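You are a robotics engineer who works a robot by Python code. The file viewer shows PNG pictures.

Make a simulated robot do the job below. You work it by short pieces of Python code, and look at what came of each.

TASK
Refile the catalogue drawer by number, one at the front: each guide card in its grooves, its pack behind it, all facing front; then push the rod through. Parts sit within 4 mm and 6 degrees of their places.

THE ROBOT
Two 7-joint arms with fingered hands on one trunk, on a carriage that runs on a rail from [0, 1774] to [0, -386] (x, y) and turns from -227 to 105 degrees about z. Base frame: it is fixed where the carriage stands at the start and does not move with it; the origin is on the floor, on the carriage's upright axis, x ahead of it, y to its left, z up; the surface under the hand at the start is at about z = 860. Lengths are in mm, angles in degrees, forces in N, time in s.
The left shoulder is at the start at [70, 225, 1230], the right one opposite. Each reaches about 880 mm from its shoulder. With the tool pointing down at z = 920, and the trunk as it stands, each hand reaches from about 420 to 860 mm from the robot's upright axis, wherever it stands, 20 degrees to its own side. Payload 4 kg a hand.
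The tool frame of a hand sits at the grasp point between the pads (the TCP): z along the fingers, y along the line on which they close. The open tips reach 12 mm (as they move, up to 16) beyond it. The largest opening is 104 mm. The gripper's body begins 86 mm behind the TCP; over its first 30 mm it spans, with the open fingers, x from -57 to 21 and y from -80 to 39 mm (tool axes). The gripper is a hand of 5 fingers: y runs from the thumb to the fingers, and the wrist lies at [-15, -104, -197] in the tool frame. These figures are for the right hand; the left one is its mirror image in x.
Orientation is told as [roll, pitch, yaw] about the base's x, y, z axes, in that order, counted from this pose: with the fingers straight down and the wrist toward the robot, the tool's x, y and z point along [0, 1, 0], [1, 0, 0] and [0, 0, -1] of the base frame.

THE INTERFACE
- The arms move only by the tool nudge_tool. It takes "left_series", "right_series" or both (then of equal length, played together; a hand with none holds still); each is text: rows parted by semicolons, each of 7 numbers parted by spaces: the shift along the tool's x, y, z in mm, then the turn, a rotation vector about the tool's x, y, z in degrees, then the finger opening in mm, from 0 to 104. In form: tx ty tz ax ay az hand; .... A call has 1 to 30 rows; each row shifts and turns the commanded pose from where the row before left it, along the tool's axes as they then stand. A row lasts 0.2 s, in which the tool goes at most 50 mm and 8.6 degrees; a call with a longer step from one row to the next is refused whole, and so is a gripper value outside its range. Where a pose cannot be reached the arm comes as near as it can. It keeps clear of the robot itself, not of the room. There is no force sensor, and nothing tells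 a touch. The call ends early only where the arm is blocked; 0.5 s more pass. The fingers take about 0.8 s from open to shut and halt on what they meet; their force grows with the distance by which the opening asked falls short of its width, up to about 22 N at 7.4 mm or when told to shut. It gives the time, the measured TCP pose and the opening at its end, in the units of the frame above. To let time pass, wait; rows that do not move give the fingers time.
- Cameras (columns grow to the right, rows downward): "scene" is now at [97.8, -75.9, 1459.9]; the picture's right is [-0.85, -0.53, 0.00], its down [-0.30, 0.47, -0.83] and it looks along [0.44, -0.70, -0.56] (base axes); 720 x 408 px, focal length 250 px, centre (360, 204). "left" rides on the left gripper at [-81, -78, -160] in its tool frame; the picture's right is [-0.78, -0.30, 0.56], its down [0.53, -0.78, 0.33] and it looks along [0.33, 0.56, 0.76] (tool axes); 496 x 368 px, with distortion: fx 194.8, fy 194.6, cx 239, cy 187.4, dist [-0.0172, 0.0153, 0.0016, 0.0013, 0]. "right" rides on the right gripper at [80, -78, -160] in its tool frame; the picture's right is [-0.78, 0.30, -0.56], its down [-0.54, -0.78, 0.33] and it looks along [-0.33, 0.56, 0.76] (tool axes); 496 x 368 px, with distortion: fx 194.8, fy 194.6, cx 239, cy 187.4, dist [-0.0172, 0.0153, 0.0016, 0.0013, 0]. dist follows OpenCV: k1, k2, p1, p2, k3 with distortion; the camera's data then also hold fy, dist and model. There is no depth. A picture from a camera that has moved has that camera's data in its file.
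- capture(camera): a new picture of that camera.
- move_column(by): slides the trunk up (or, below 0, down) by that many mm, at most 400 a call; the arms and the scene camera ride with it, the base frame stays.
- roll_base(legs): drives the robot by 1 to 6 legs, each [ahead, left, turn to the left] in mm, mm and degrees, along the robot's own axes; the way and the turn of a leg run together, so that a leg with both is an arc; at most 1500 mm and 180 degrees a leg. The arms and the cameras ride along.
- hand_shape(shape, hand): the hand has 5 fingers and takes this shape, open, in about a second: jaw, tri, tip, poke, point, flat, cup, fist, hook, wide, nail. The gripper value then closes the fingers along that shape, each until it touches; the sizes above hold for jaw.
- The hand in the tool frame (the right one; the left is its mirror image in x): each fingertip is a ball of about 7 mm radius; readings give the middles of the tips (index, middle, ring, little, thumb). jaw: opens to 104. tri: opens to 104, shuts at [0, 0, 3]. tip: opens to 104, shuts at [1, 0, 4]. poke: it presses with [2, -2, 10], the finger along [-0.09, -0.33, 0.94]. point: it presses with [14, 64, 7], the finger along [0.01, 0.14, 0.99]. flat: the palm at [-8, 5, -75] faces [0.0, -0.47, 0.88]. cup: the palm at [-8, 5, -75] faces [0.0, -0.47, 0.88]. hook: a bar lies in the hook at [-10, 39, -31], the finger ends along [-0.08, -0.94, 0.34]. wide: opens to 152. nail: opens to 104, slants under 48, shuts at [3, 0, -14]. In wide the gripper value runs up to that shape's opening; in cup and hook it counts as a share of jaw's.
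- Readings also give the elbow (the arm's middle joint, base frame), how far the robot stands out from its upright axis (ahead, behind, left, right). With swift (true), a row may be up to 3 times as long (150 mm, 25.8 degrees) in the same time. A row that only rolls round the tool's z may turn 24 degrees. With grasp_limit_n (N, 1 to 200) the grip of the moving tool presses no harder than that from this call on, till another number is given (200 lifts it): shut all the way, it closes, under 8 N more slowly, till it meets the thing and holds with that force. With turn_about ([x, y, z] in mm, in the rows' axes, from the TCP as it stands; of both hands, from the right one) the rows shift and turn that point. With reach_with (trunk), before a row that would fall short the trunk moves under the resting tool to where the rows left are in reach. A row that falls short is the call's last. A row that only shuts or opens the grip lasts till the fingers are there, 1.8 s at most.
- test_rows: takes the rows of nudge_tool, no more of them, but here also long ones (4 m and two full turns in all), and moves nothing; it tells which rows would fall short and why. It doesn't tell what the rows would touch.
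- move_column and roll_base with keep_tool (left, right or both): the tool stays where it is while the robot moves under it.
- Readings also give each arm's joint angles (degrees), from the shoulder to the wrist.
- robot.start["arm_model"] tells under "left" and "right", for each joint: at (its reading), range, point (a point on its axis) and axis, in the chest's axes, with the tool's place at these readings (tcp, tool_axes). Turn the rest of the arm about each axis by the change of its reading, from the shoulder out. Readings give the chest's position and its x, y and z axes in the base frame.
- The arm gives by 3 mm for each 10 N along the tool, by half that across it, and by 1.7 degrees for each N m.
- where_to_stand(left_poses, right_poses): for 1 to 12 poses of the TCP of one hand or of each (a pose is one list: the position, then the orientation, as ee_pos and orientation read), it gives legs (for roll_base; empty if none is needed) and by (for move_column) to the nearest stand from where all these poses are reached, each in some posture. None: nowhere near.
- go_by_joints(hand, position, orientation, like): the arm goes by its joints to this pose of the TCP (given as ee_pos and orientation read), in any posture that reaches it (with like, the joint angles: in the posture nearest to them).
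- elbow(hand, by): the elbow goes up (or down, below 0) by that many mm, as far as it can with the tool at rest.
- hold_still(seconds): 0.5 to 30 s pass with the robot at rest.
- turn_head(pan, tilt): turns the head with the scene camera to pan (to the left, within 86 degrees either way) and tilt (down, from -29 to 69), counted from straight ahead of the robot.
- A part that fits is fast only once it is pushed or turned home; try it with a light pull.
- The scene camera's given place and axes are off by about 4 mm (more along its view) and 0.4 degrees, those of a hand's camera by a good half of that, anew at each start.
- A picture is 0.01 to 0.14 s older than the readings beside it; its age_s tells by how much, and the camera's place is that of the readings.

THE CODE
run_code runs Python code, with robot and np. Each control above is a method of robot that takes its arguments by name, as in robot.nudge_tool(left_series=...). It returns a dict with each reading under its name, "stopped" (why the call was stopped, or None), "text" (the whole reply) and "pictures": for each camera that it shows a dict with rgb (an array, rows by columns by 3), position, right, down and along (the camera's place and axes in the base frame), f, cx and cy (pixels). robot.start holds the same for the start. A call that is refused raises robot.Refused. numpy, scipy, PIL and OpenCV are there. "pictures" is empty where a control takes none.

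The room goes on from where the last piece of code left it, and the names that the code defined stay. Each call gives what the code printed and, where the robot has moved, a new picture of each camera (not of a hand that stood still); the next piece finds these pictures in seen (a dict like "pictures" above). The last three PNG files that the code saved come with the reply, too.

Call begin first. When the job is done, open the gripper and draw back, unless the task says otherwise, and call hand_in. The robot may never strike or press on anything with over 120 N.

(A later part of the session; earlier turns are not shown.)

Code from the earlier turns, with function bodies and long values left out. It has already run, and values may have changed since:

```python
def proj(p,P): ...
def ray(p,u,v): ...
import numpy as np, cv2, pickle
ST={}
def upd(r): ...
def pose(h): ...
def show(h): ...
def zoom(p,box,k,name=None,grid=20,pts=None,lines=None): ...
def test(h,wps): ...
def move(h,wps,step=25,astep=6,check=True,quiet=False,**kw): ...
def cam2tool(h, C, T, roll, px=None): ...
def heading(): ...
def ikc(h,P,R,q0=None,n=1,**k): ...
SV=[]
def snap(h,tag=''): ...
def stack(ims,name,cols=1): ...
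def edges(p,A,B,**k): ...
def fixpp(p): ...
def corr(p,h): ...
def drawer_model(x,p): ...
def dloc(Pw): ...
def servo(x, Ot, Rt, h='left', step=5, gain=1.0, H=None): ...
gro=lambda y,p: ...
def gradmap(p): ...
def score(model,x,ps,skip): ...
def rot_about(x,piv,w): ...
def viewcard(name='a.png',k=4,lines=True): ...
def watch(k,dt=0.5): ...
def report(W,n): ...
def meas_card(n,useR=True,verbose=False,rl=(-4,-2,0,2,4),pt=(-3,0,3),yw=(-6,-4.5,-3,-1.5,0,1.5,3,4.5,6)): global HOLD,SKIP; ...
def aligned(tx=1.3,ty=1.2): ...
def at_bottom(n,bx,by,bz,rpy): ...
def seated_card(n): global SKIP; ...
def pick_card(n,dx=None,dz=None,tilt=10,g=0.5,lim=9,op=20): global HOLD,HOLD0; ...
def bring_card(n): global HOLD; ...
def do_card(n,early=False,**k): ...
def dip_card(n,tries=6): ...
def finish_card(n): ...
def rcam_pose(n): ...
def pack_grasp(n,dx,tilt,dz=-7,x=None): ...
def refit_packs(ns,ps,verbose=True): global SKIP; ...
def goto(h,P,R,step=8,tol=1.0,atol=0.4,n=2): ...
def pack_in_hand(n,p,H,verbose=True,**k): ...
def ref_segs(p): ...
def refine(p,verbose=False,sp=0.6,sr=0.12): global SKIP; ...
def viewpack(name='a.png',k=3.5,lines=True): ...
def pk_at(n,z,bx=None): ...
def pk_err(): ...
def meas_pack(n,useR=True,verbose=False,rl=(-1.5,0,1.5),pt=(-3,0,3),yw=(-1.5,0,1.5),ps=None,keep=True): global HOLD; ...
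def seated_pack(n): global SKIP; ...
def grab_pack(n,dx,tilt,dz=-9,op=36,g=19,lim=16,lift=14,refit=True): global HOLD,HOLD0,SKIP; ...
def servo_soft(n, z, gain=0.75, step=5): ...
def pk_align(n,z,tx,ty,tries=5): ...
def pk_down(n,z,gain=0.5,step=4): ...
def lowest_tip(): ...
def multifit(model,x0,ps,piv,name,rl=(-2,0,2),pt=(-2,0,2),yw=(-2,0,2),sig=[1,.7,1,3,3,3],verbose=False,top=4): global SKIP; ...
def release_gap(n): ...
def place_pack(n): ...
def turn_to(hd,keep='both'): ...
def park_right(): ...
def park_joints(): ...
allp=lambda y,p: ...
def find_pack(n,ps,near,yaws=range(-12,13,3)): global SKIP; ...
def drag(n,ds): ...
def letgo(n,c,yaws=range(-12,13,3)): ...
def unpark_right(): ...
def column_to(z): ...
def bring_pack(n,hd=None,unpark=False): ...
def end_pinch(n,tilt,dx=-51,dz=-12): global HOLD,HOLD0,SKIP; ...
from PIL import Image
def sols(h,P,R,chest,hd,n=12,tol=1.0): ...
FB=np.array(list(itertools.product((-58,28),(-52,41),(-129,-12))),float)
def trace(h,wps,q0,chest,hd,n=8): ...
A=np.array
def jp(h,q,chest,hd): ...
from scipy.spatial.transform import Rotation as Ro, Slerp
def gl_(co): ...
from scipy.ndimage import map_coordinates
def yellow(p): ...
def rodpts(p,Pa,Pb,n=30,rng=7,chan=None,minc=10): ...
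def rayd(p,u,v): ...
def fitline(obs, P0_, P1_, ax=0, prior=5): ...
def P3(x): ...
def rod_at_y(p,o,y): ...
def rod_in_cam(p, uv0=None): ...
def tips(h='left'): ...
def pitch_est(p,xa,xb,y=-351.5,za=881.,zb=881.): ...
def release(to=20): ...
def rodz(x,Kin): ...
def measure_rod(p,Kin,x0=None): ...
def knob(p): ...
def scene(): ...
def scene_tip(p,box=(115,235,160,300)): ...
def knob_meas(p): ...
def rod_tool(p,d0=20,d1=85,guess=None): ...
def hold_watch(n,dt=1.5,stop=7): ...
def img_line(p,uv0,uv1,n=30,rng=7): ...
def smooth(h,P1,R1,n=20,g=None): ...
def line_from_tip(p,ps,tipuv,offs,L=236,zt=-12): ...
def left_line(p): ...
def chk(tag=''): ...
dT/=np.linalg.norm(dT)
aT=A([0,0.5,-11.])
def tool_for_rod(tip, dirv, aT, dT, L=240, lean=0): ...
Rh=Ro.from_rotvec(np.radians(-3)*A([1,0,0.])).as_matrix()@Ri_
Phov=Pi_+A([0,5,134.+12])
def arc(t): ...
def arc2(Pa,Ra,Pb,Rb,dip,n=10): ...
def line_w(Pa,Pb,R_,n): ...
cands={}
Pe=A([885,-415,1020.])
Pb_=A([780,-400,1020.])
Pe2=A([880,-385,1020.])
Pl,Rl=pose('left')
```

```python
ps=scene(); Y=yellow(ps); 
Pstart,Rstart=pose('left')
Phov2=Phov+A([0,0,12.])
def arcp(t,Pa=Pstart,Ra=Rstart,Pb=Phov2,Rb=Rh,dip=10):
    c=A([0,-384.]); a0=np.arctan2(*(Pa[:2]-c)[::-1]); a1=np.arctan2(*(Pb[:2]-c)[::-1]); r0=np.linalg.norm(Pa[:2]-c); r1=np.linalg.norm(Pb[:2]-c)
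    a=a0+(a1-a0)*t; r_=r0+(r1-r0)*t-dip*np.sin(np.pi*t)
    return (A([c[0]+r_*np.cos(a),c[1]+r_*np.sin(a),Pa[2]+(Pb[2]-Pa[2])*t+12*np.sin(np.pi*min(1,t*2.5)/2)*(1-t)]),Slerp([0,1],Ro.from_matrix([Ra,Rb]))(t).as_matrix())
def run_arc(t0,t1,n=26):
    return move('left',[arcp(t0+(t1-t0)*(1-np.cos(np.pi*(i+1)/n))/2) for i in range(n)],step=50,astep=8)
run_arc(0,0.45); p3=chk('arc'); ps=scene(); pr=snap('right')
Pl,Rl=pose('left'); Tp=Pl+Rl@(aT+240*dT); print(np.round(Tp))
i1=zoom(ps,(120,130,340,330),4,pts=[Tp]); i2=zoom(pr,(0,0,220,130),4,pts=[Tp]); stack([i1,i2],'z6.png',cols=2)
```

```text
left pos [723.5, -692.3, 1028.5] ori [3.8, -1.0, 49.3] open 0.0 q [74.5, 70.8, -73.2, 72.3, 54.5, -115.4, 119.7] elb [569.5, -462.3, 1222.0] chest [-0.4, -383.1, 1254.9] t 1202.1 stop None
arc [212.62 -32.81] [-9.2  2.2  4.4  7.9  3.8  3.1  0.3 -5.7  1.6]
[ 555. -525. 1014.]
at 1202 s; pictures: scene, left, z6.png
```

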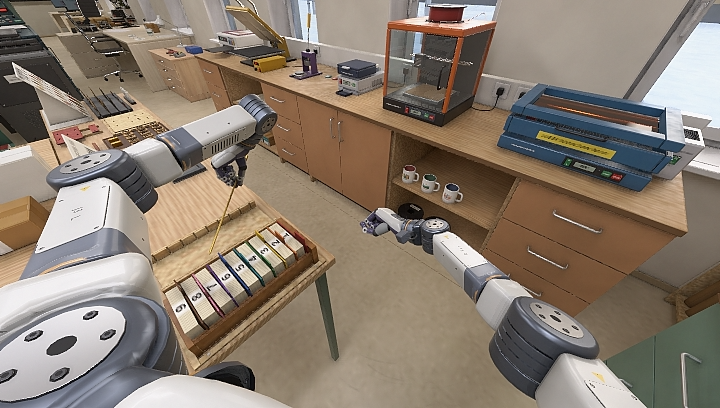

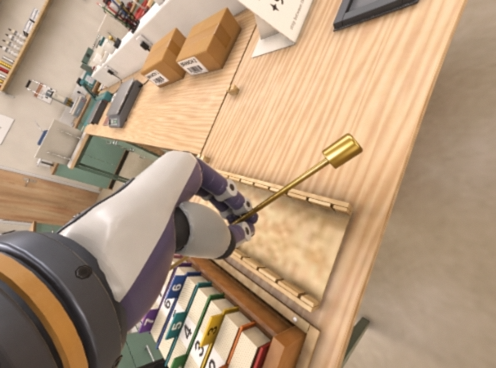

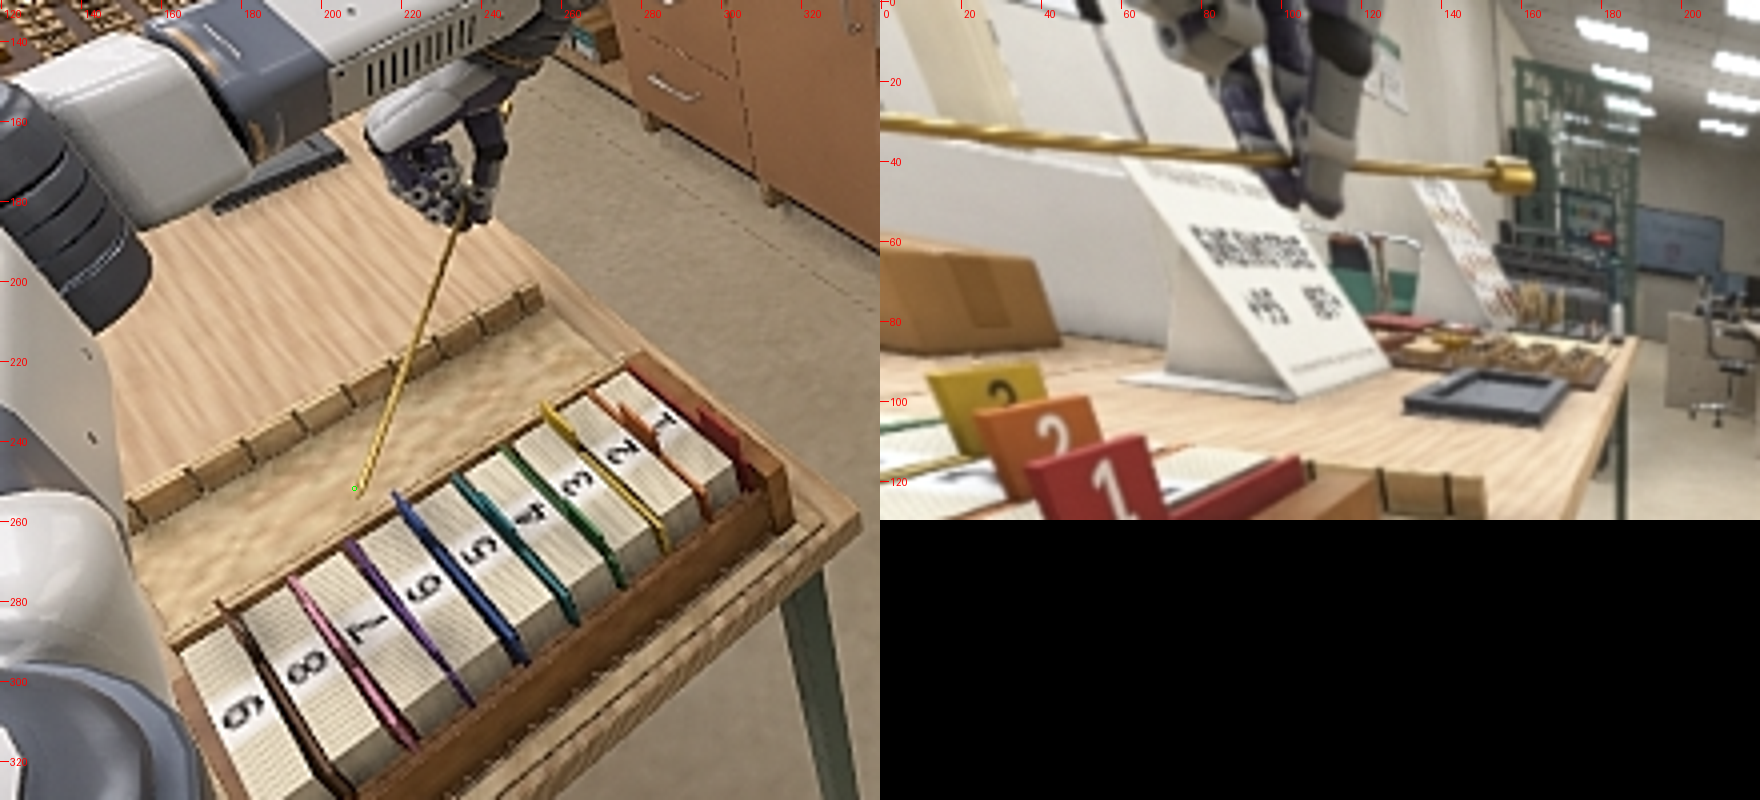

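```python
run_arc(0.45,1.0,n=30); p3=chk('arc'); ps=scene(); pr=snap('right')
Pl,Rl=pose('left'); Tp=Pl+Rl@(aT+240*dT); print(np.round(Tp))
Image.fromarray(pr['rgb']).resize((992,736),Image.LANCZOS).save('r.png')
zoom(ps,(230,130,450,330),4,'z6.png',pts=[Tp])
```

```text
left pos [525.0, -994.4, 1022.8] ori [7.1, -0.6, 4.3] open 0.0 q [84.6, 23.6, -82.6, 39.0, 45.8, -99.7, 91.9] elb [414.1, -689.8, 1223.1] chest [-0.5, -383.2, 1254.7] t 1208.4 stop None
arc [212.9  -33.39] [-9.2  2.2  4.4  7.9  3.8  3.1  0.3 -5.7  1.6]
[ 524. -756. 1022.]
at 1208 s; pictures: scene, left, r.png, z6.png
```

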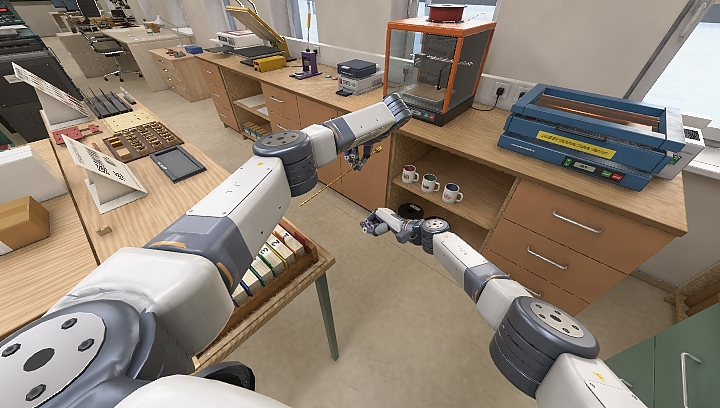

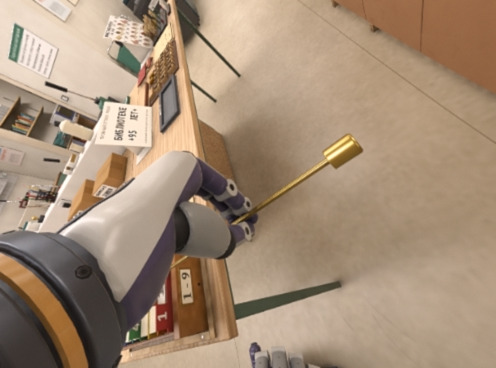

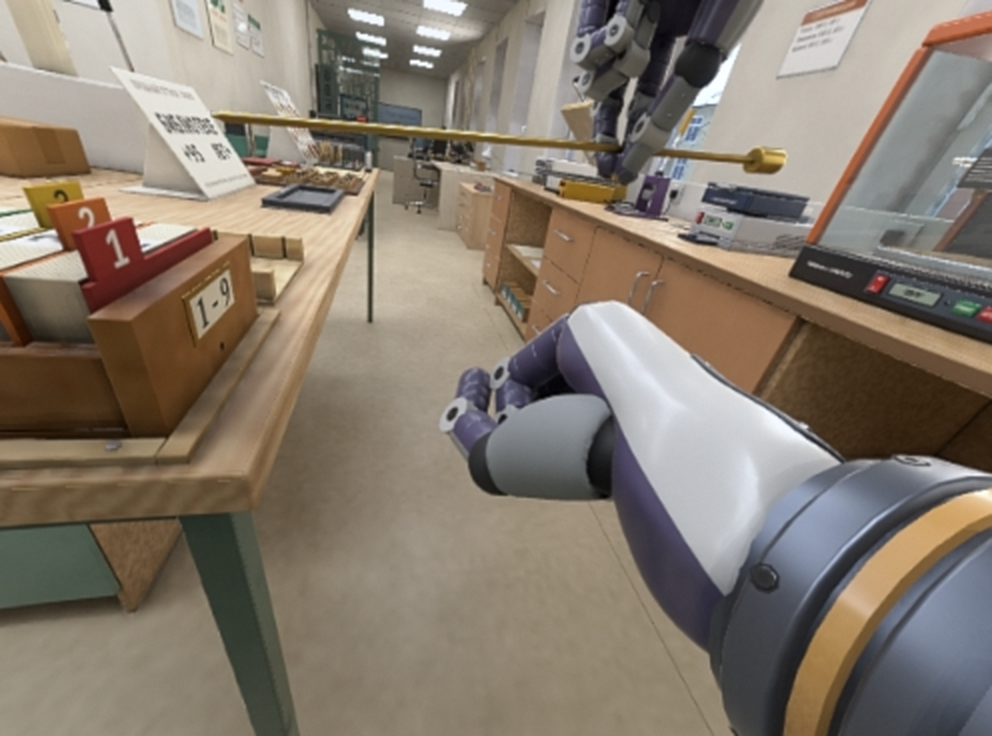

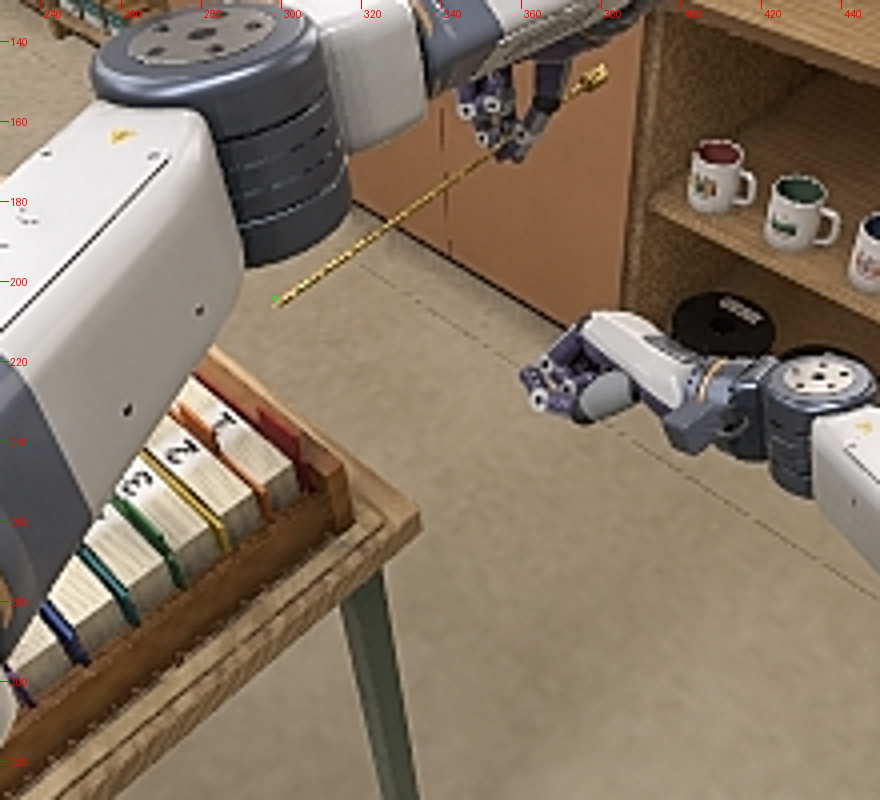

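```python
def plane_n(p,o):
    D=A([ray(p,u,v) for u,v in o[:,:2]]); D/=np.linalg.norm(D,axis=1)[:,None]
    keep=np.ones(len(D),bool)
    for _ in range(4):
        n_=np.linalg.svd(D[keep])[2][-1]; r_=D@n_*195; s_=max(0.15,1.5*np.median(np.abs(r_[keep]))); keep=np.abs(r_)<2.5*s_
    return n_,round(float(np.std(r_[keep])),2),int(keep.sum())
def find_tip(p,a,d,guess):
    # walk along the line in the picture until the yellow ends
    Y=yellow(p); ss=np.arange(-25,14,.25); uv=proj(p,A([guess+d*s for s in ss])); v=map_coordinates(Y,[uv[:,1],uv[:,0]],order=1)
    return ss,v
RODT=dict(a=aT.copy(),d=dT.copy(),L=240.)
def measure(pL,pR,show_=True):
    P_,R_=pL['tcp'],pL['R']; a=P_+R_@RODT['a']; d=R_@RODT['d']
    oL=left_line(pL)[0]; nL,sL,kL=plane_n(pL,oL)
    for rng_ in (9,6):
        smax=min(RODT['L']-12,(-742-a[1])/d[1]) if (a+d*RODT['L'])[2]<935 else RODT['L']-12
        oR=rodpts(pR,a+d*smax,a+d*28,n=50,rng=rng_,minc=12); nR,sR,kR=plane_n(pR,oR)
        d2=np.cross(nL,nR); d2/=np.linalg.norm(d2); d2*=np.sign(d2@d); xT=R_[:,0]
        a=np.linalg.solve(A([nL,nR,xT]),A([nL@pL['position'],nR@pR['position'],xT@P_])); d=d2
    RODT['a']=R_.T@(a-P_); RODT['d']=R_.T@d
    if show_: print('pinch',np.round(a,1),'yaw',round(np.degrees(np.arctan2(-d[0],d[1])),2),'pitch',round(np.degrees(np.arcsin(d[2])),2),'tool',np.round(RODT['a'],1),np.round(RODT['d'],3),'fit',sL,kL,sR,kR,'tip',np.round(a+d*RODT['L'],1))
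    return a,d
a_,d_=measure(p3,pr)
def along(p,u,v,a,d):
    r_=ray(p,u,v); M=np.column_stack([d,-r_]); return np.linalg.lstsq(M,p['position']-a,rcond=None)[0][0]
zoom(pr,(95,45,135,70),20,'z.png',grid=5,pts=[a_+d_*s for s in (220,230,240)])
zoom(pr,(365,65,405,92),20,'z2.png',grid=5,pts=[a_-d_*s for s in (90,100,110,120)])
```

```text
pinch [ 528.1 -995.  1029.5] yaw 0.09 pitch -4.22 tool [ 0.   3.1 -6.7] [0.98 0.07 0.2 ] fit 0.08 30 0.12 49 tip [ 527.7 -755.7 1011.8]
at 1208 s; pictures: z.png, z2.png
```

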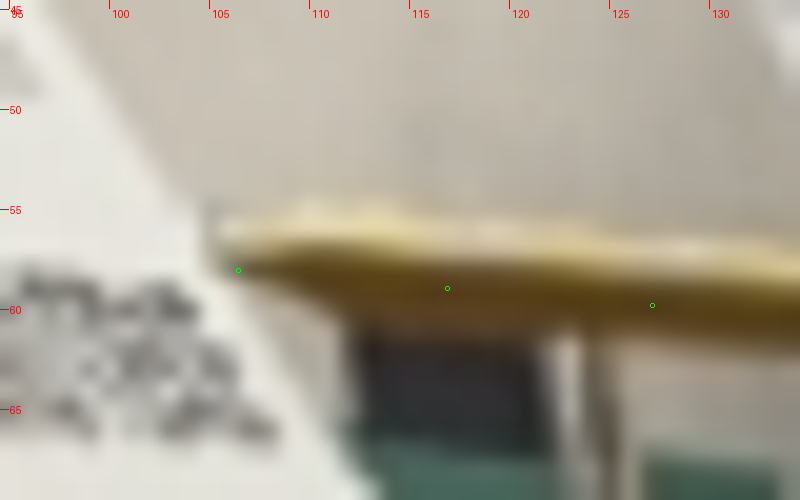

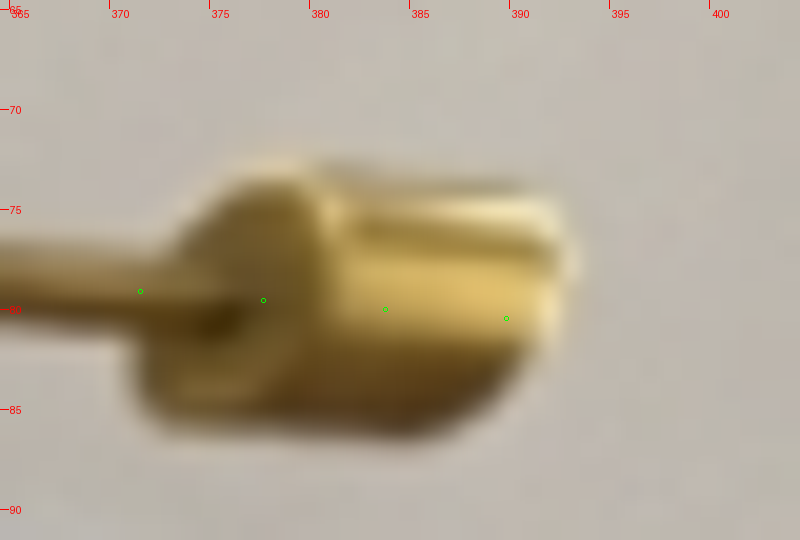

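```python
RODT['L']=241.5
upd(robot.move_column(by=-110)); show('left')
p3=chk('col'); pr=snap('right'); a_,d_=measure(p3,pr)
Hh=A([525.7,-737.2,877.7])
i1=zoom(pr,(70,35,190,125),8,pts=[Hh,a_+d_*RODT['L']]); i2=zoom(p3,(120,200,260,340),5,pts=[Hh,a_+d_*RODT['L']]); stack([i1,i2],'z.png',cols=2)
Image.fromarray(p3['rgb']).resize((992,736),Image.LANCZOS).save('l.png')
```

```text
left pos [525.4, -995.2, 915.6] ori [7.1, -0.6, 4.3] open 0.0 q [85.0, 23.5, -83.7, 38.7, 46.8, -99.4, 92.0] elb [411.2, -691.3, 1121.5] chest [-0.3, -383.4, 1143.4] t 1210.3 stop None
col [212.7  -33.32] [-9.2  2.2  4.4  7.9  3.8  3.1  0.3 -5.7  1.6]
pinch [ 528.  -995.8  921.9] yaw 0.02 pitch -4.27 tool [ 0.   2.6 -6.3] [0.98 0.07 0.2 ] fit 0.09 29 0.11 47 tip [ 528. -755.  904.]
at 1210 s; pictures: scene, right, left, z.png, l.png
```

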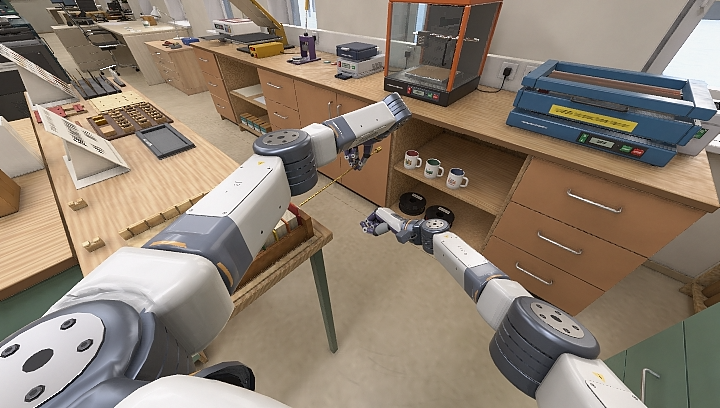

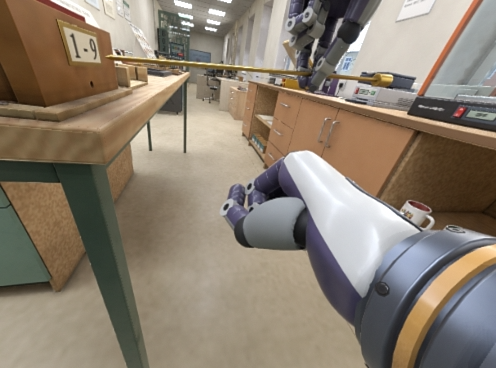

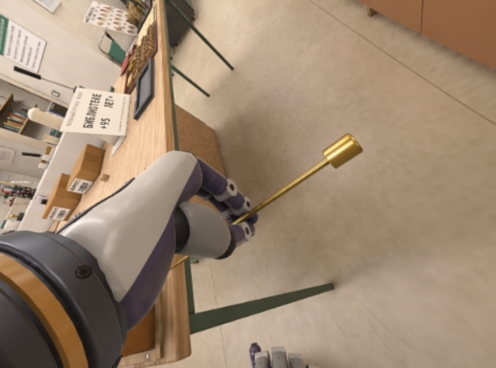

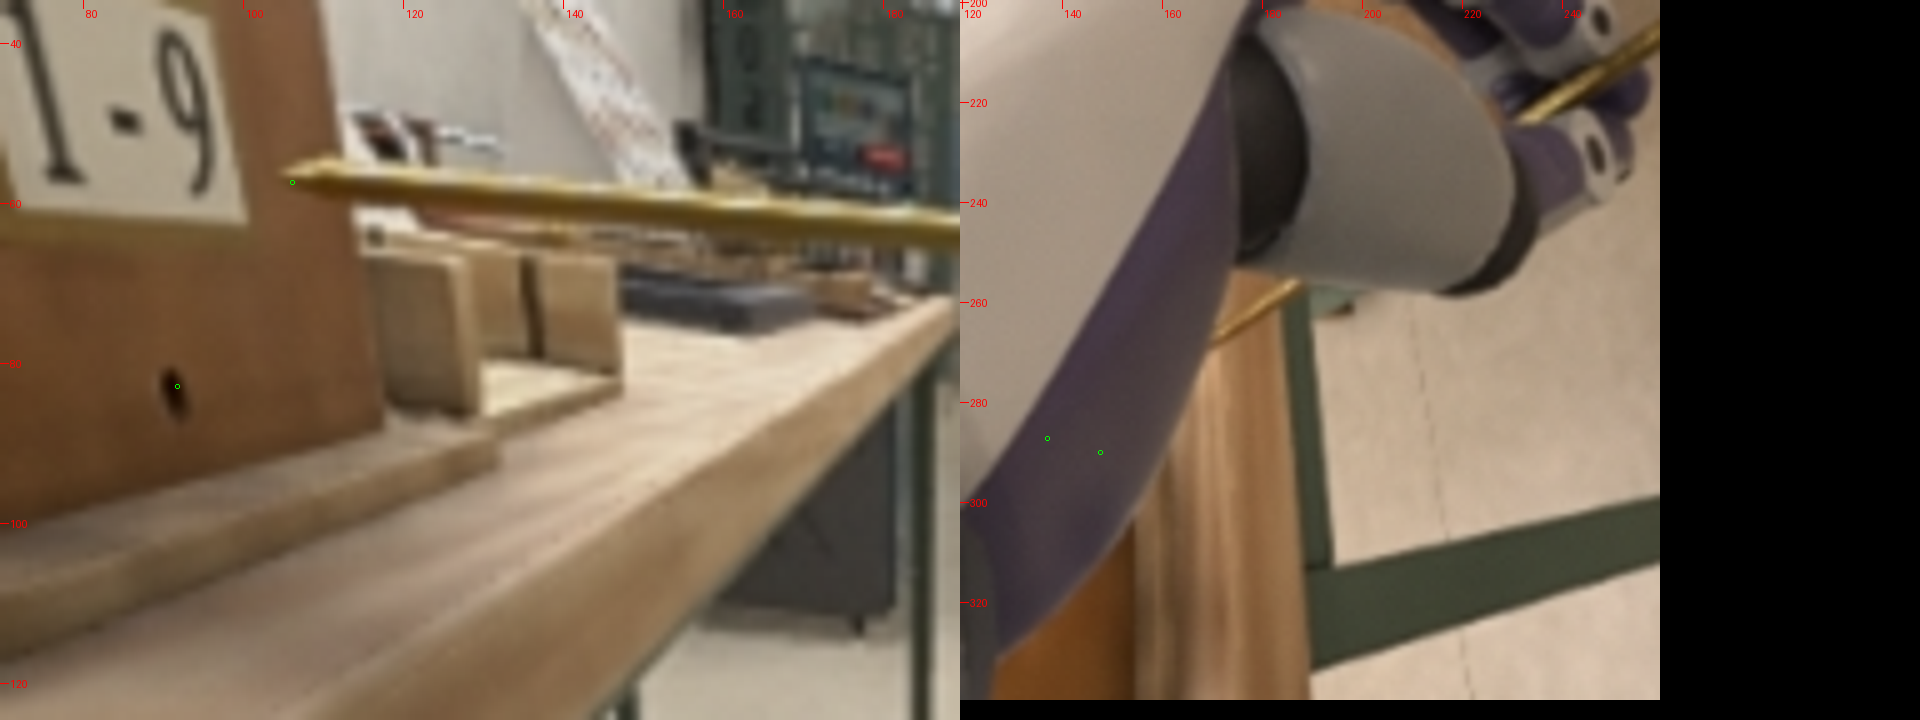

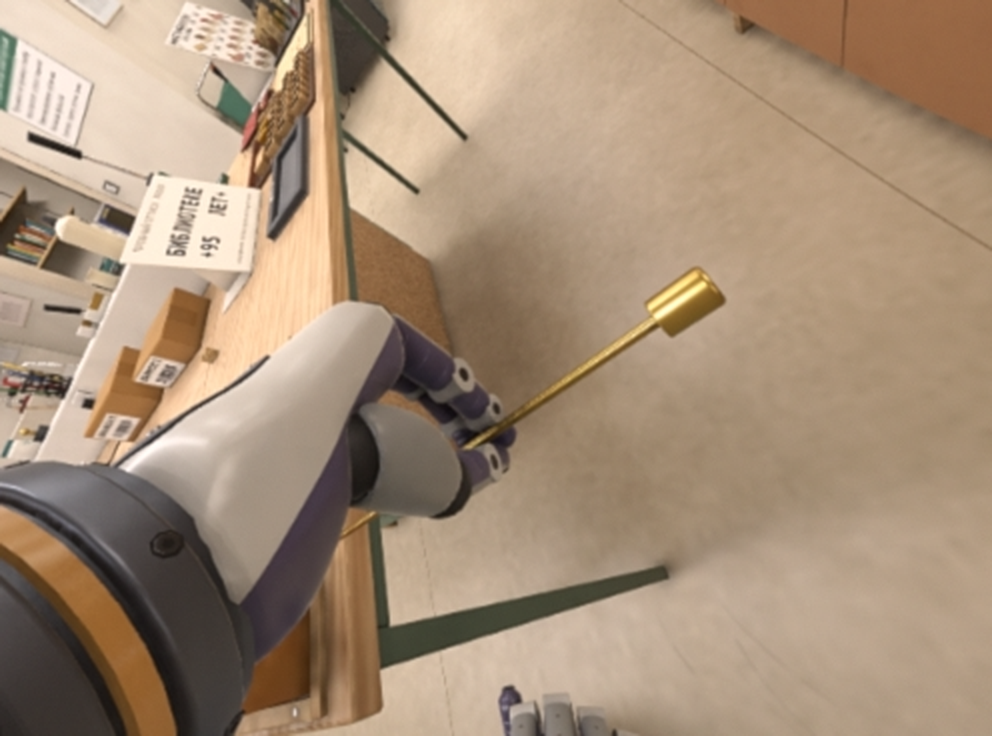

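```python
RODT['L']=242.5
def dirv(yaw,pitch): 
    return A([-np.sin(np.radians(yaw))*np.cos(np.radians(pitch)),np.cos(np.radians(yaw))*np.cos(np.radians(pitch)),np.sin(np.radians(pitch))])
def aim(tip,yaw,pitch,n=12):
    P_,R_=pose('left'); d0=R_@RODT['d']; d1=dirv(yaw,pitch); ax=np.cross(d0,d1); R1=Ro.from_rotvec(ax).as_matrix()@R_
    P1=A(tip,float)-R1@(RODT['a']+RODT['L']*RODT['d']); smooth('left',P1,R1,n=n)
def left_line(p):
    Y=yellow(p); best=None; us=np.arange(262,325,3.)
    for v0 in np.arange(205,228,1.):
        for k in np.arange(-1.0,0.1,0.01):
            sc=map_coordinates(Y,[v0+k*(us-250),us],order=1).mean()
            if best is None or sc>best[0]: best=(sc,v0,k)
    _,v0,k=best
    o=img_line(p,(262,v0+k*12),(320,v0+k*70),rng=6); kk=np.polyfit(o[:,0],o[:,1],1)
    return o,np.round([np.polyval(kk,250),np.degrees(np.arctan(kk[0]))],2)
aim([526,-746,878.5],0.09,-0.7,n=16); show('left')
p3=chk('aim'); pr=snap('right'); a_,d_=measure(p3,pr)
i1=zoom(pr,(80,68,120,98),22,grid=5,pts=[Hh]+[a_+d_*s for s in (RODT['L'],RODT['L']-10,RODT['L']+8)]); i2=zoom(p3,(110,245,200,365),6,grid=10,pts=[a_+d_*s for s in (80,100,120,140,160)]+[A([443.8,-737.3,865.]),A([443.8,-737.3,900.])]); stack([i1,i2],'z.png',cols=2)
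```

```text
left pos [523.6, -986.3, 871.7] ori [10.7, -0.8, 4.2] open 0.0 q [81.4, 21.2, -83.9, 34.2, 46.0, -97.7, 90.6] elb [402.4, -698.6, 1098.1] chest [-0.3, -383.8, 1143.4] t 1214.0 stop None
aim [212.43 -33.36] [-9.2  2.2  4.4  7.9  3.8  3.1  0.3 -5.7  1.6]
pinch [ 527.7 -987.4  879.4] yaw -0.05 pitch -0.63 tool [-0.   4.1 -7.7] [0.98 0.07 0.2 ] fit 0.15 30 0.1 50 tip [ 527.9 -745.   876.7]
at 1214 s; pictures: scene, left, z.png
```

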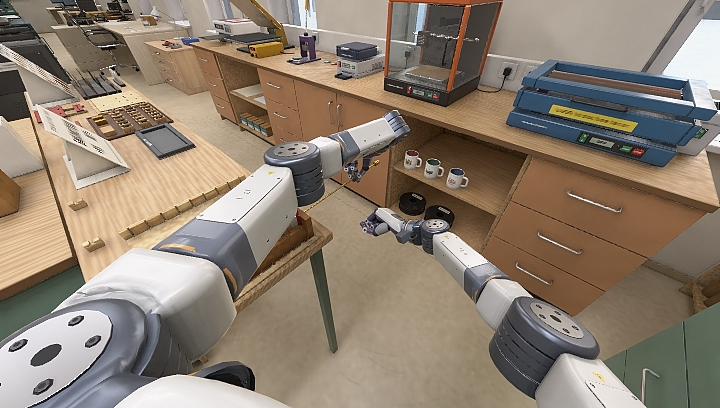

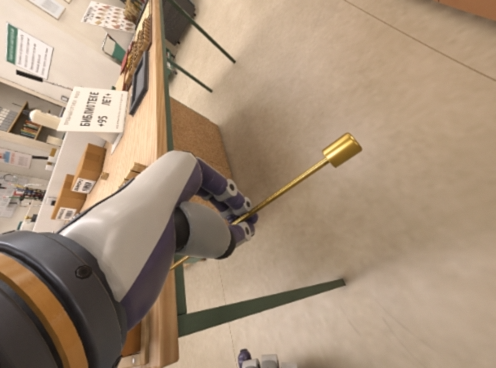

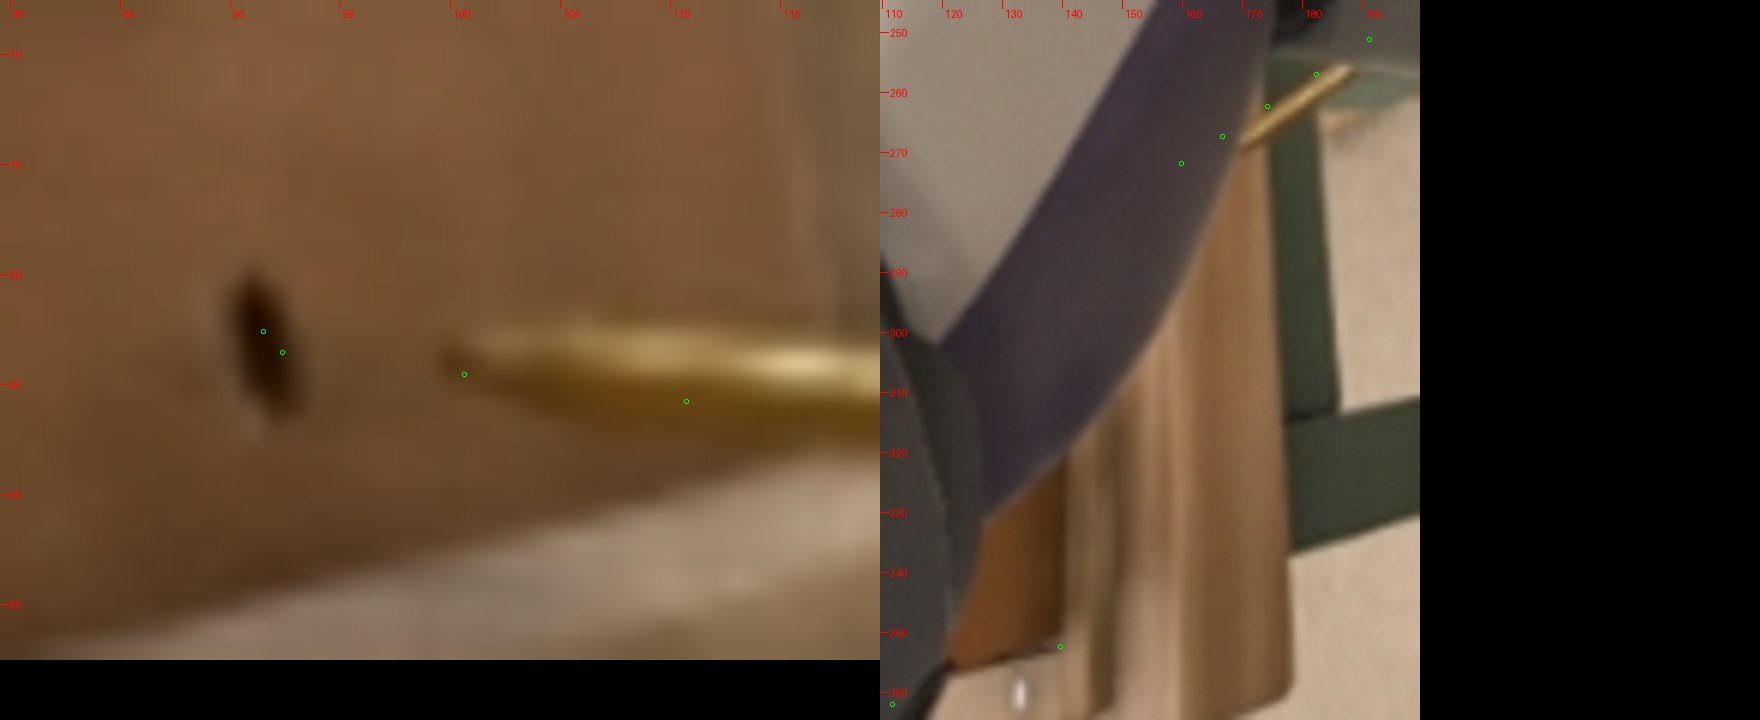

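```python
def edge_line(p,uv0,uv1,n=20,rng=6.5):
    # centre between the two silhouette edges, each found against its own background colour
    im=p['rgb'].astype(float); uv0=A(uv0,float); uv1=A(uv1,float); tt=(uv1-uv0)/np.linalg.norm(uv1-uv0); nn=A([-tt[1],tt[0]]); out=[]
    s=np.arange(-rng,rng+.01,.1)
    for t in np.linspace(0,1,n):
        c0=uv0*(1-t)+uv1*t
        v=np.stack([np.mean([map_coordinates(im[...,c],[c0[1]+s*nn[1]+k*tt[1],c0[0]+s*nn[0]+k*tt[0]],order=1) for k in (-.7,0,.7)],0) for c in range(3)],1)
        e=[]
        for vv,ss in ((v,s),(v[::-1],s[::-1])):
            dd=np.linalg.norm(vv-vv[:8].mean(0),axis=1); m=len(s)//2; i0=np.argmax(dd[:m+10]>18)
            pk=dd[i0:i0+18].max(); i=np.argmax(dd[:m+10]>pk/2); e.append(ss[i])
        out.append(np.r_[c0+nn*(e[0]+e[1])/2,abs(e[1]-e[0])])
    return A(out)
def left_plane(p,verbose=False):
    o,m=left_line(p); k=np.polyfit(o[:,0],o[:,1],1)
    o1=edge_line(p,(264,np.polyval(k,264)),(318,np.polyval(k,318)),n=20,rng=6.5)
    n1=plane_n(p,o1)[0]
    # tip side: seen between the thumb's base and the palm
    vs=[]
    for u in (173.5,183):
        vv=np.arange(245,280,.1); r_=[abs(ray(p,u,v)@n1) for v in vv]; vs.append(vv[np.argmin(r_)])
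    o2=img_line(p,(173.5,vs[0]),(183,vs[1]),n=8,rng=6)
    o2=edge_line(p,o2[0],o2[-1],n=8,rng=4)
    if verbose: print(np.round(vs,1),np.round(o2[[0,3,7]],1),np.round(o1[[0,10,19]],1))
    return np.vstack([o1[:,:2],o2[:,:2]])
oL=left_plane(p3,True)
D=A([ray(p3,u,v) for u,v in oL]); D/=np.linalg.norm(D,axis=1)[:,None]; nL=np.linalg.svd(D)[2][-1]; print(np.round(D@nL*195,2))
def x_at(p,n_,y,z): c=p['position']; return c[0]-(n_[1]*(y-c[1])+n_[2]*(z-c[2]))/n_[0]
print('tip x',x_at(p3,nL,-745,877.7),'pinch x',x_at(p3,nL,-987,880.2))
zoom(p3,(160,248,200,278),20,'z.png',grid=5)
zoom(p3,(115,335,160,367),20,'z2.png',grid=5,pts=[A([443.8,-737.3,865.]),A([443.8,-737.3,880.]),A([460,-737.3,865.])])
```

```text
[265.5 259. ] [[173.6 265.6   2.3]
 [177.4 262.5   2.7]
 [183.1 259.1   3.6]] [[263.9 203.    5.9]
 [292.2 184.2   5.4]
 [317.3 166.6   6. ]]
[ 0.35  0.18 -0.03 -0.1  -0.02 -0.14 -0.01  0.01 -0.1  -0.07 -0.19 -0.01 -0.03 -0.05  0.02 -0.04  0.13  0.02  0.09  0.07 -0.01  0.08  0.2   0.33  0.41 -0.53
 -0.45 -0.1 ]
tip x 521.4242627695739 pinch x 526.3548980974113
at 1214 s; pictures: z.png, z2.png
```

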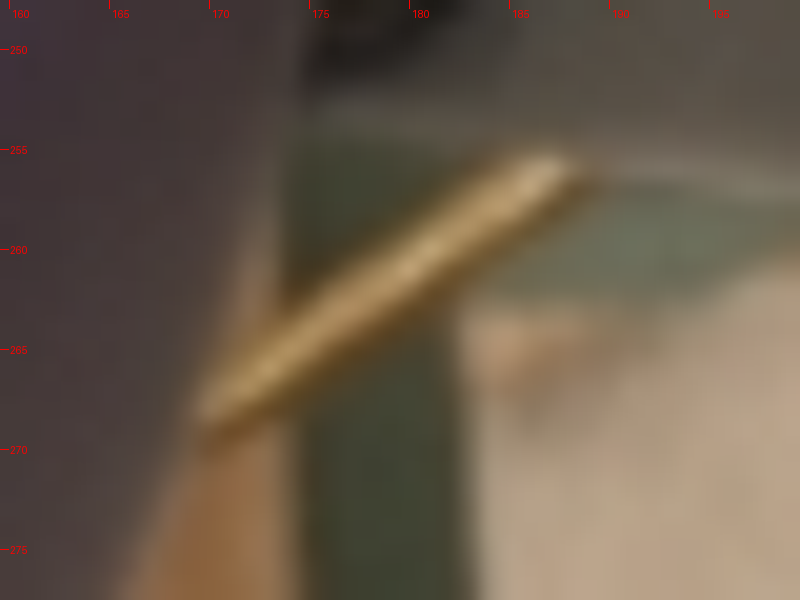

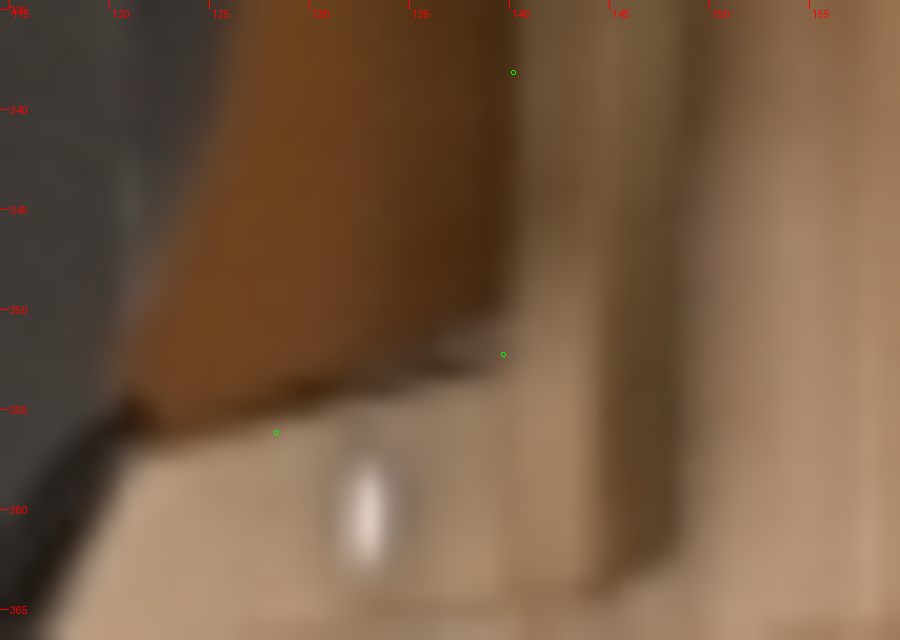

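```python
cand=[p for p in SV[-12:] if abs(p['tcp'][2]-1022.8)<2 and p['tcp'][1]<-980]; phov=cand[0]
zoom(phov,(165,250,235,345),9,'z.png',grid=10,pts=[Hh,A([443.8,-737.3,865.]),A([443.8,-737.3,931.7])])
Pc2,Rc2=cam2tool('right',A([280,-810,1005.]),A([526,-745,878.]),0,px=(120,90))
W=Pc2+FB@Rc2.T; print(np.round(Pc2),np.round(W.min(0)),np.round(W.max(0)),'wrist',np.round(Pc2+Rc2@A([-15,-104,-197])))
print(test('right',[(Pc2,Rc2)])[:200]); print(np.round(ikc('right',Pc2,Rc2)[0][1]))
print(np.round(jp('left',ST['left_joint angles'],ST['chest position'],heading())))
```

```text
[ 375. -873.  847.] [ 270. -972.  828.] [ 417. -831.  983.] wrist [ 216. -893. 1002.]
every row is in reach
right fingertips at the last pose, as now bent (base frame): [[355.0, -880.0, 900.0], [348.0, -892.0, 894.0], [339.0, -906.0, 893.0], [334.0, -918.0, 893.0], [392.0, -867.0, 875.
[  94.  -12. -128.   59.  -15.   13.  150.]
[[  166.  -420.  1143.]
 [  234.  -405.  1143.]
 [  290.  -490.  1129.]
 [  403.  -697.  1097.]
 [  422.  -799.  1086.]
 [  419. -1016.  1067.]
 [  452. -1005.  1024.]]
at 1214 s; pictures: scene, z.png
```

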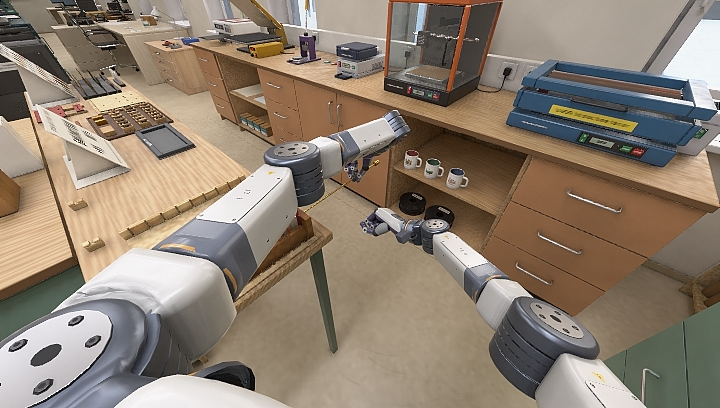

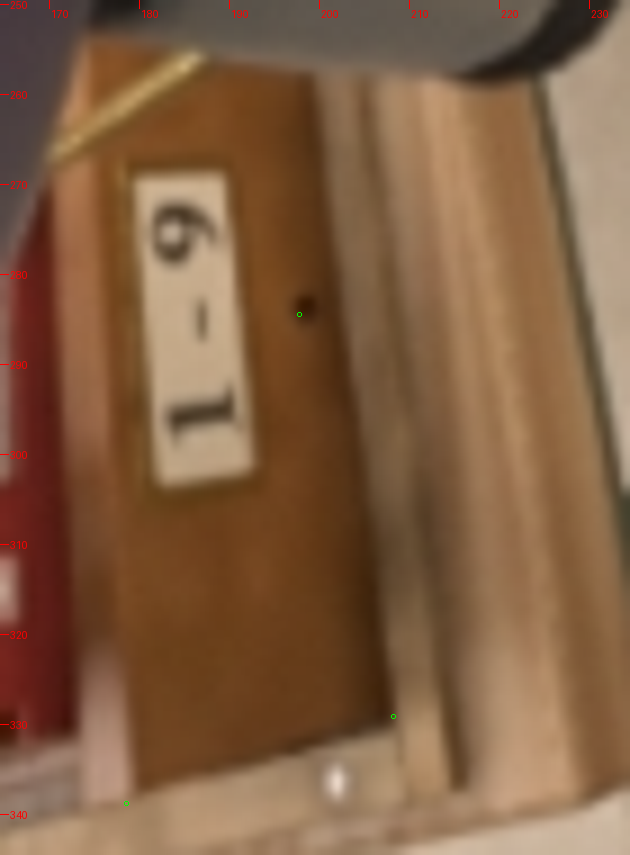

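```python
prA=pr; PrA,RrA=pose('right')
Pc2,Rc2=cam2tool('right',A([290,-808,1015.]),A([526,-745,878.]),-15,px=(130,100))
W=Pc2+FB@Rc2.T; print(np.round(W.min(0)),np.round(W.max(0)))
smooth('right',Pc2,Rc2,n=16); show('right'); show('left')
p3=chk('wait'); prB=snap('right')
uv=proj(prB,Hh)[0].astype(int)
zoom(prB,(uv[0]-12,uv[1]-15,uv[0]+28,uv[1]+15),22,'z.png',grid=5,pts=[Hh])
Image.fromarray(prB['rgb']).resize((992,736),Image.LANCZOS).save('r.png')
```

```text
[ 303. -963.  863.] [ 441. -850. 1014.]
right pos [403.4, -885.5, 875.3] ori [9.0, -17.2, -11.6] open 0.0 q [86.3, -11.4, -107.7, 52.5, -56.4, 22.1, 159.3] elb [-54.5, -800.9, 1112.3] chest [0.4, -384.2, 1140.4] t 1217.5 stop None
left pos [523.5, -986.4, 871.7] ori [10.7, -0.8, 4.2] open 0.0 q [81.8, 21.4, -83.9, 34.6, 46.0, -98.1, 90.5] elb [403.6, -699.4, 1093.5] chest [0.4, -384.2, 1140.4] t 1217.5 stop None
wait [212.49 -32.99] [-9.2  2.2  4.4  7.9  3.8  3.1  0.3 -5.7  1.6]
at 1217 s; pictures: scene, right, z.png, r.png
```

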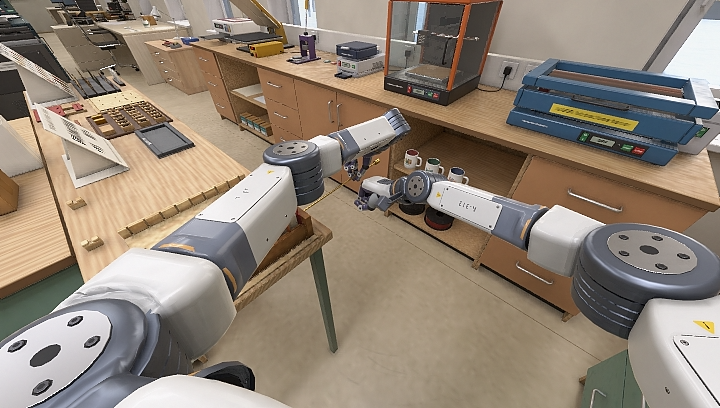

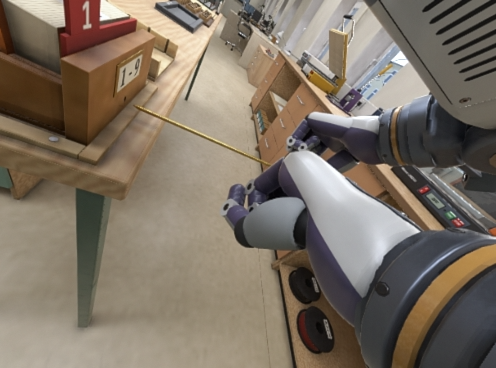

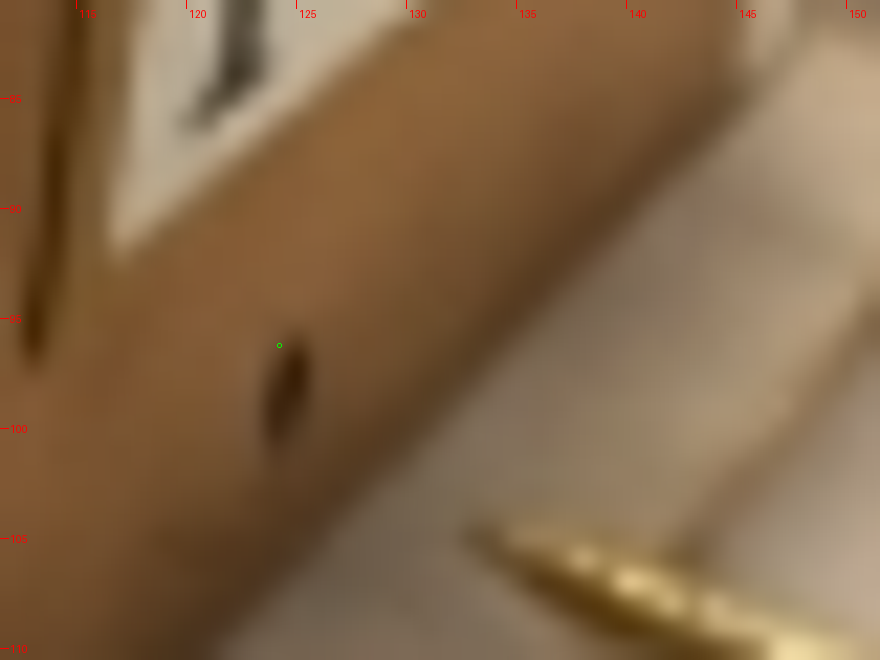

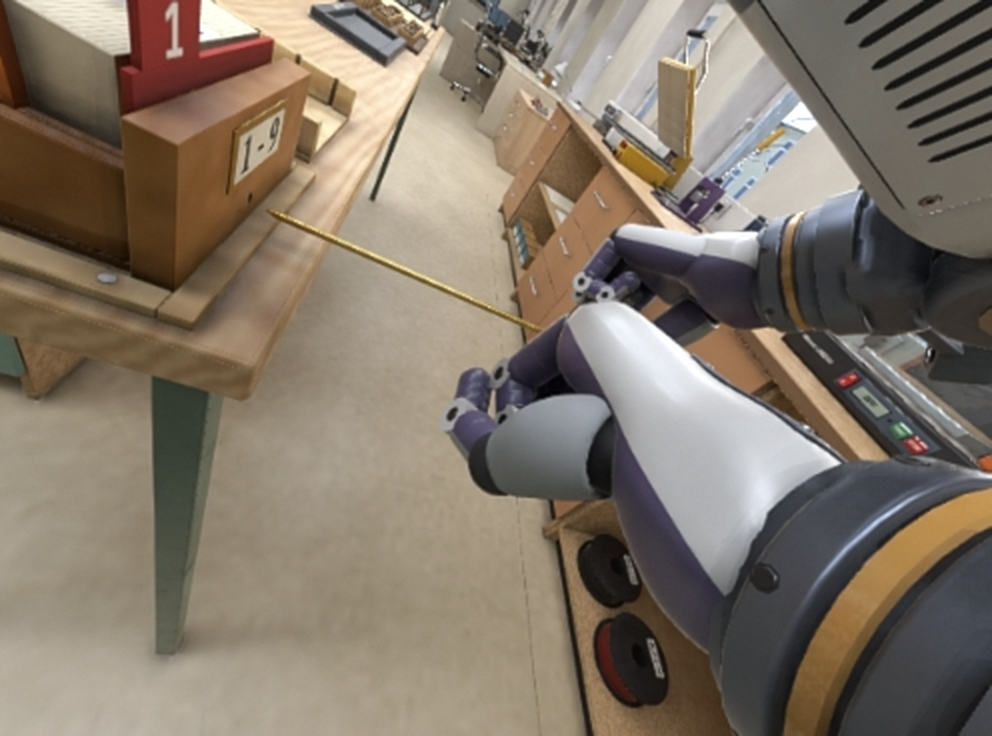

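```python
def jac(p,X): 
    u0=proj(p,X)[0]; return np.column_stack([proj(p,X+e)[0]-u0 for e in np.eye(3)])
JA=jac(prA,Hh+A([0,-4,0])); JB=jac(prB,Hh+A([0,-4,0])); print(np.round(JA,2),np.round(JB,2))
b=np.r_[A([99.6,83.7])-A([91.5,83.4]),A([132.6,104.8])-A([124.6,98.3])]
x_,res_,_,_=np.linalg.lstsq(np.vstack([JA,JB]),b,rcond=None); print(np.round(x_,1),np.round(np.vstack([JA,JB])@x_-b,2))
def left_n(p):
    oL=left_plane(p); D=A([ray(p,u,v) for u,v in oL]); D/=np.linalg.norm(D,axis=1)[:,None]; w=np.r_[np.ones(20),np.ones(len(D)-20)*1.2]
    n_=np.linalg.svd(D*w[:,None])[2][-1]; return n_,np.round(np.std(D@n_*195),2)
nL,s_=left_n(p3); print(s_,'tip x',x_at(p3,nL,-745,877.7),'pinch x',x_at(p3,nL,-987,880.2))
oB=img_line(prB,(141,107.8),(262,161),n=30); oB=edge_line(prB,oB[0],oB[-1],n=30,rng=5); nB=plane_n(prB,oB); print(nB[1:], 'B: tip x',x_at(prB,nB[0],-745,877.7),'hole x',x_at(prB,np.cross([0,1,0],ray(prB,124.6,98.3)),-737,877.7),'pinch x',x_at(prB,nB[0],-987,880.2))
```

```text
[[ 0.4  -1.05 -0.21]
 [-0.06 -0.14 -1.03]] [[ 0.33 -0.92  0.13]
 [-0.32 -0.43 -0.77]]
[ -9.  -11.6   1.8] [ 0.06 -0.03 -0.06  0.01]
0.21 tip x 522.9416726036729 pinch x 526.3287976891203
(0.35, 30) B: tip x 516.3486496338875 hole x 521.8246577036011 pinch x 519.9716780597297
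at 1217 s; pictures: none, as the robot has not moved
```

```python
def nudge_tip(dtip,dpinch=None,n=5):
    # moves the tip by dtip and the pinch by dpinch (base frame), in smooth rows
    dtip=A(dtip,float); dpinch=A([0,dtip[1],0.]) if dpinch is None else A(dpinch,float)
    P_,R_=pose('left'); d0=R_@RODT['d']; d1=d0*RODT['L']+dtip-dpinch; d1/=np.linalg.norm(d1)
    dR=Ro.from_rotvec(np.cross(d0,d1)).as_matrix(); a=P_+R_@RODT['a']
    smooth('left',a+dpinch-dR@(R_@RODT['a']),dR@R_,n=n)
RODT['a']=A([0,2.7,-8.5])
nudge_tip([4.5,4,-0.3]); show('left')
p3=chk('x'); prB=snap('right'); nL,s_=left_n(p3); print(s_,'tip x',x_at(p3,nL,-741,877.7),'pinch x',x_at(p3,nL,-983,880.2))
i1=zoom(prB,(112,85,152,115),20,grid=5)
smooth('right',PrA,RrA,n=16); show('right')
p4=chk('x'); prA=snap('right'); nL,s_=left_n(p4); print(s_,'tip x',x_at(p4,nL,-741,877.7),'pinch x',x_at(p4,nL,-983,880.2))
uv=proj(prA,Hh)[0].astype(int); i2=zoom(prA,(uv[0]-12,uv[1]-15,uv[0]+28,uv[1]+15),20,grid=5); stack([i1,i2],'z.png',cols=2)
```

```text
left pos [523.9, -982.1, 873.3] ori [10.7, -0.9, 2.9] open 0.0 q [81.5, 23.5, -83.8, 38.9, 45.9, -98.8, 91.1] elb [416.2, -687.5, 1090.8] chest [0.4, -384.1, 1140.4] t 1218.7 stop None
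x [212.29 -33.59] [-9.2  2.2  4.4  7.9  3.8  3.1  0.3 -5.7  1.6]
0.19 tip x 525.7136891934329 pinch x 526.1942714893171
right pos [401.9, -893.5, 780.8] ori [34.7, -25.9, -25.7] open 0.0 q [58.7, -17.2, -73.0, 23.6, -45.3, 37.3, 119.4] elb [-32.4, -744.7, 978.8] chest [-0.4, -384.2, 1140.4] t 1222.3 stop None
x [212.39 -33.01] [-9.2  2.2  4.4  7.9  3.8  3.1  0.3 -5.7  1.6]
0.22 tip x 528.1473349968674 pinch x 526.1053040923263
at 1222 s; pictures: scene, right, left, z.png
```

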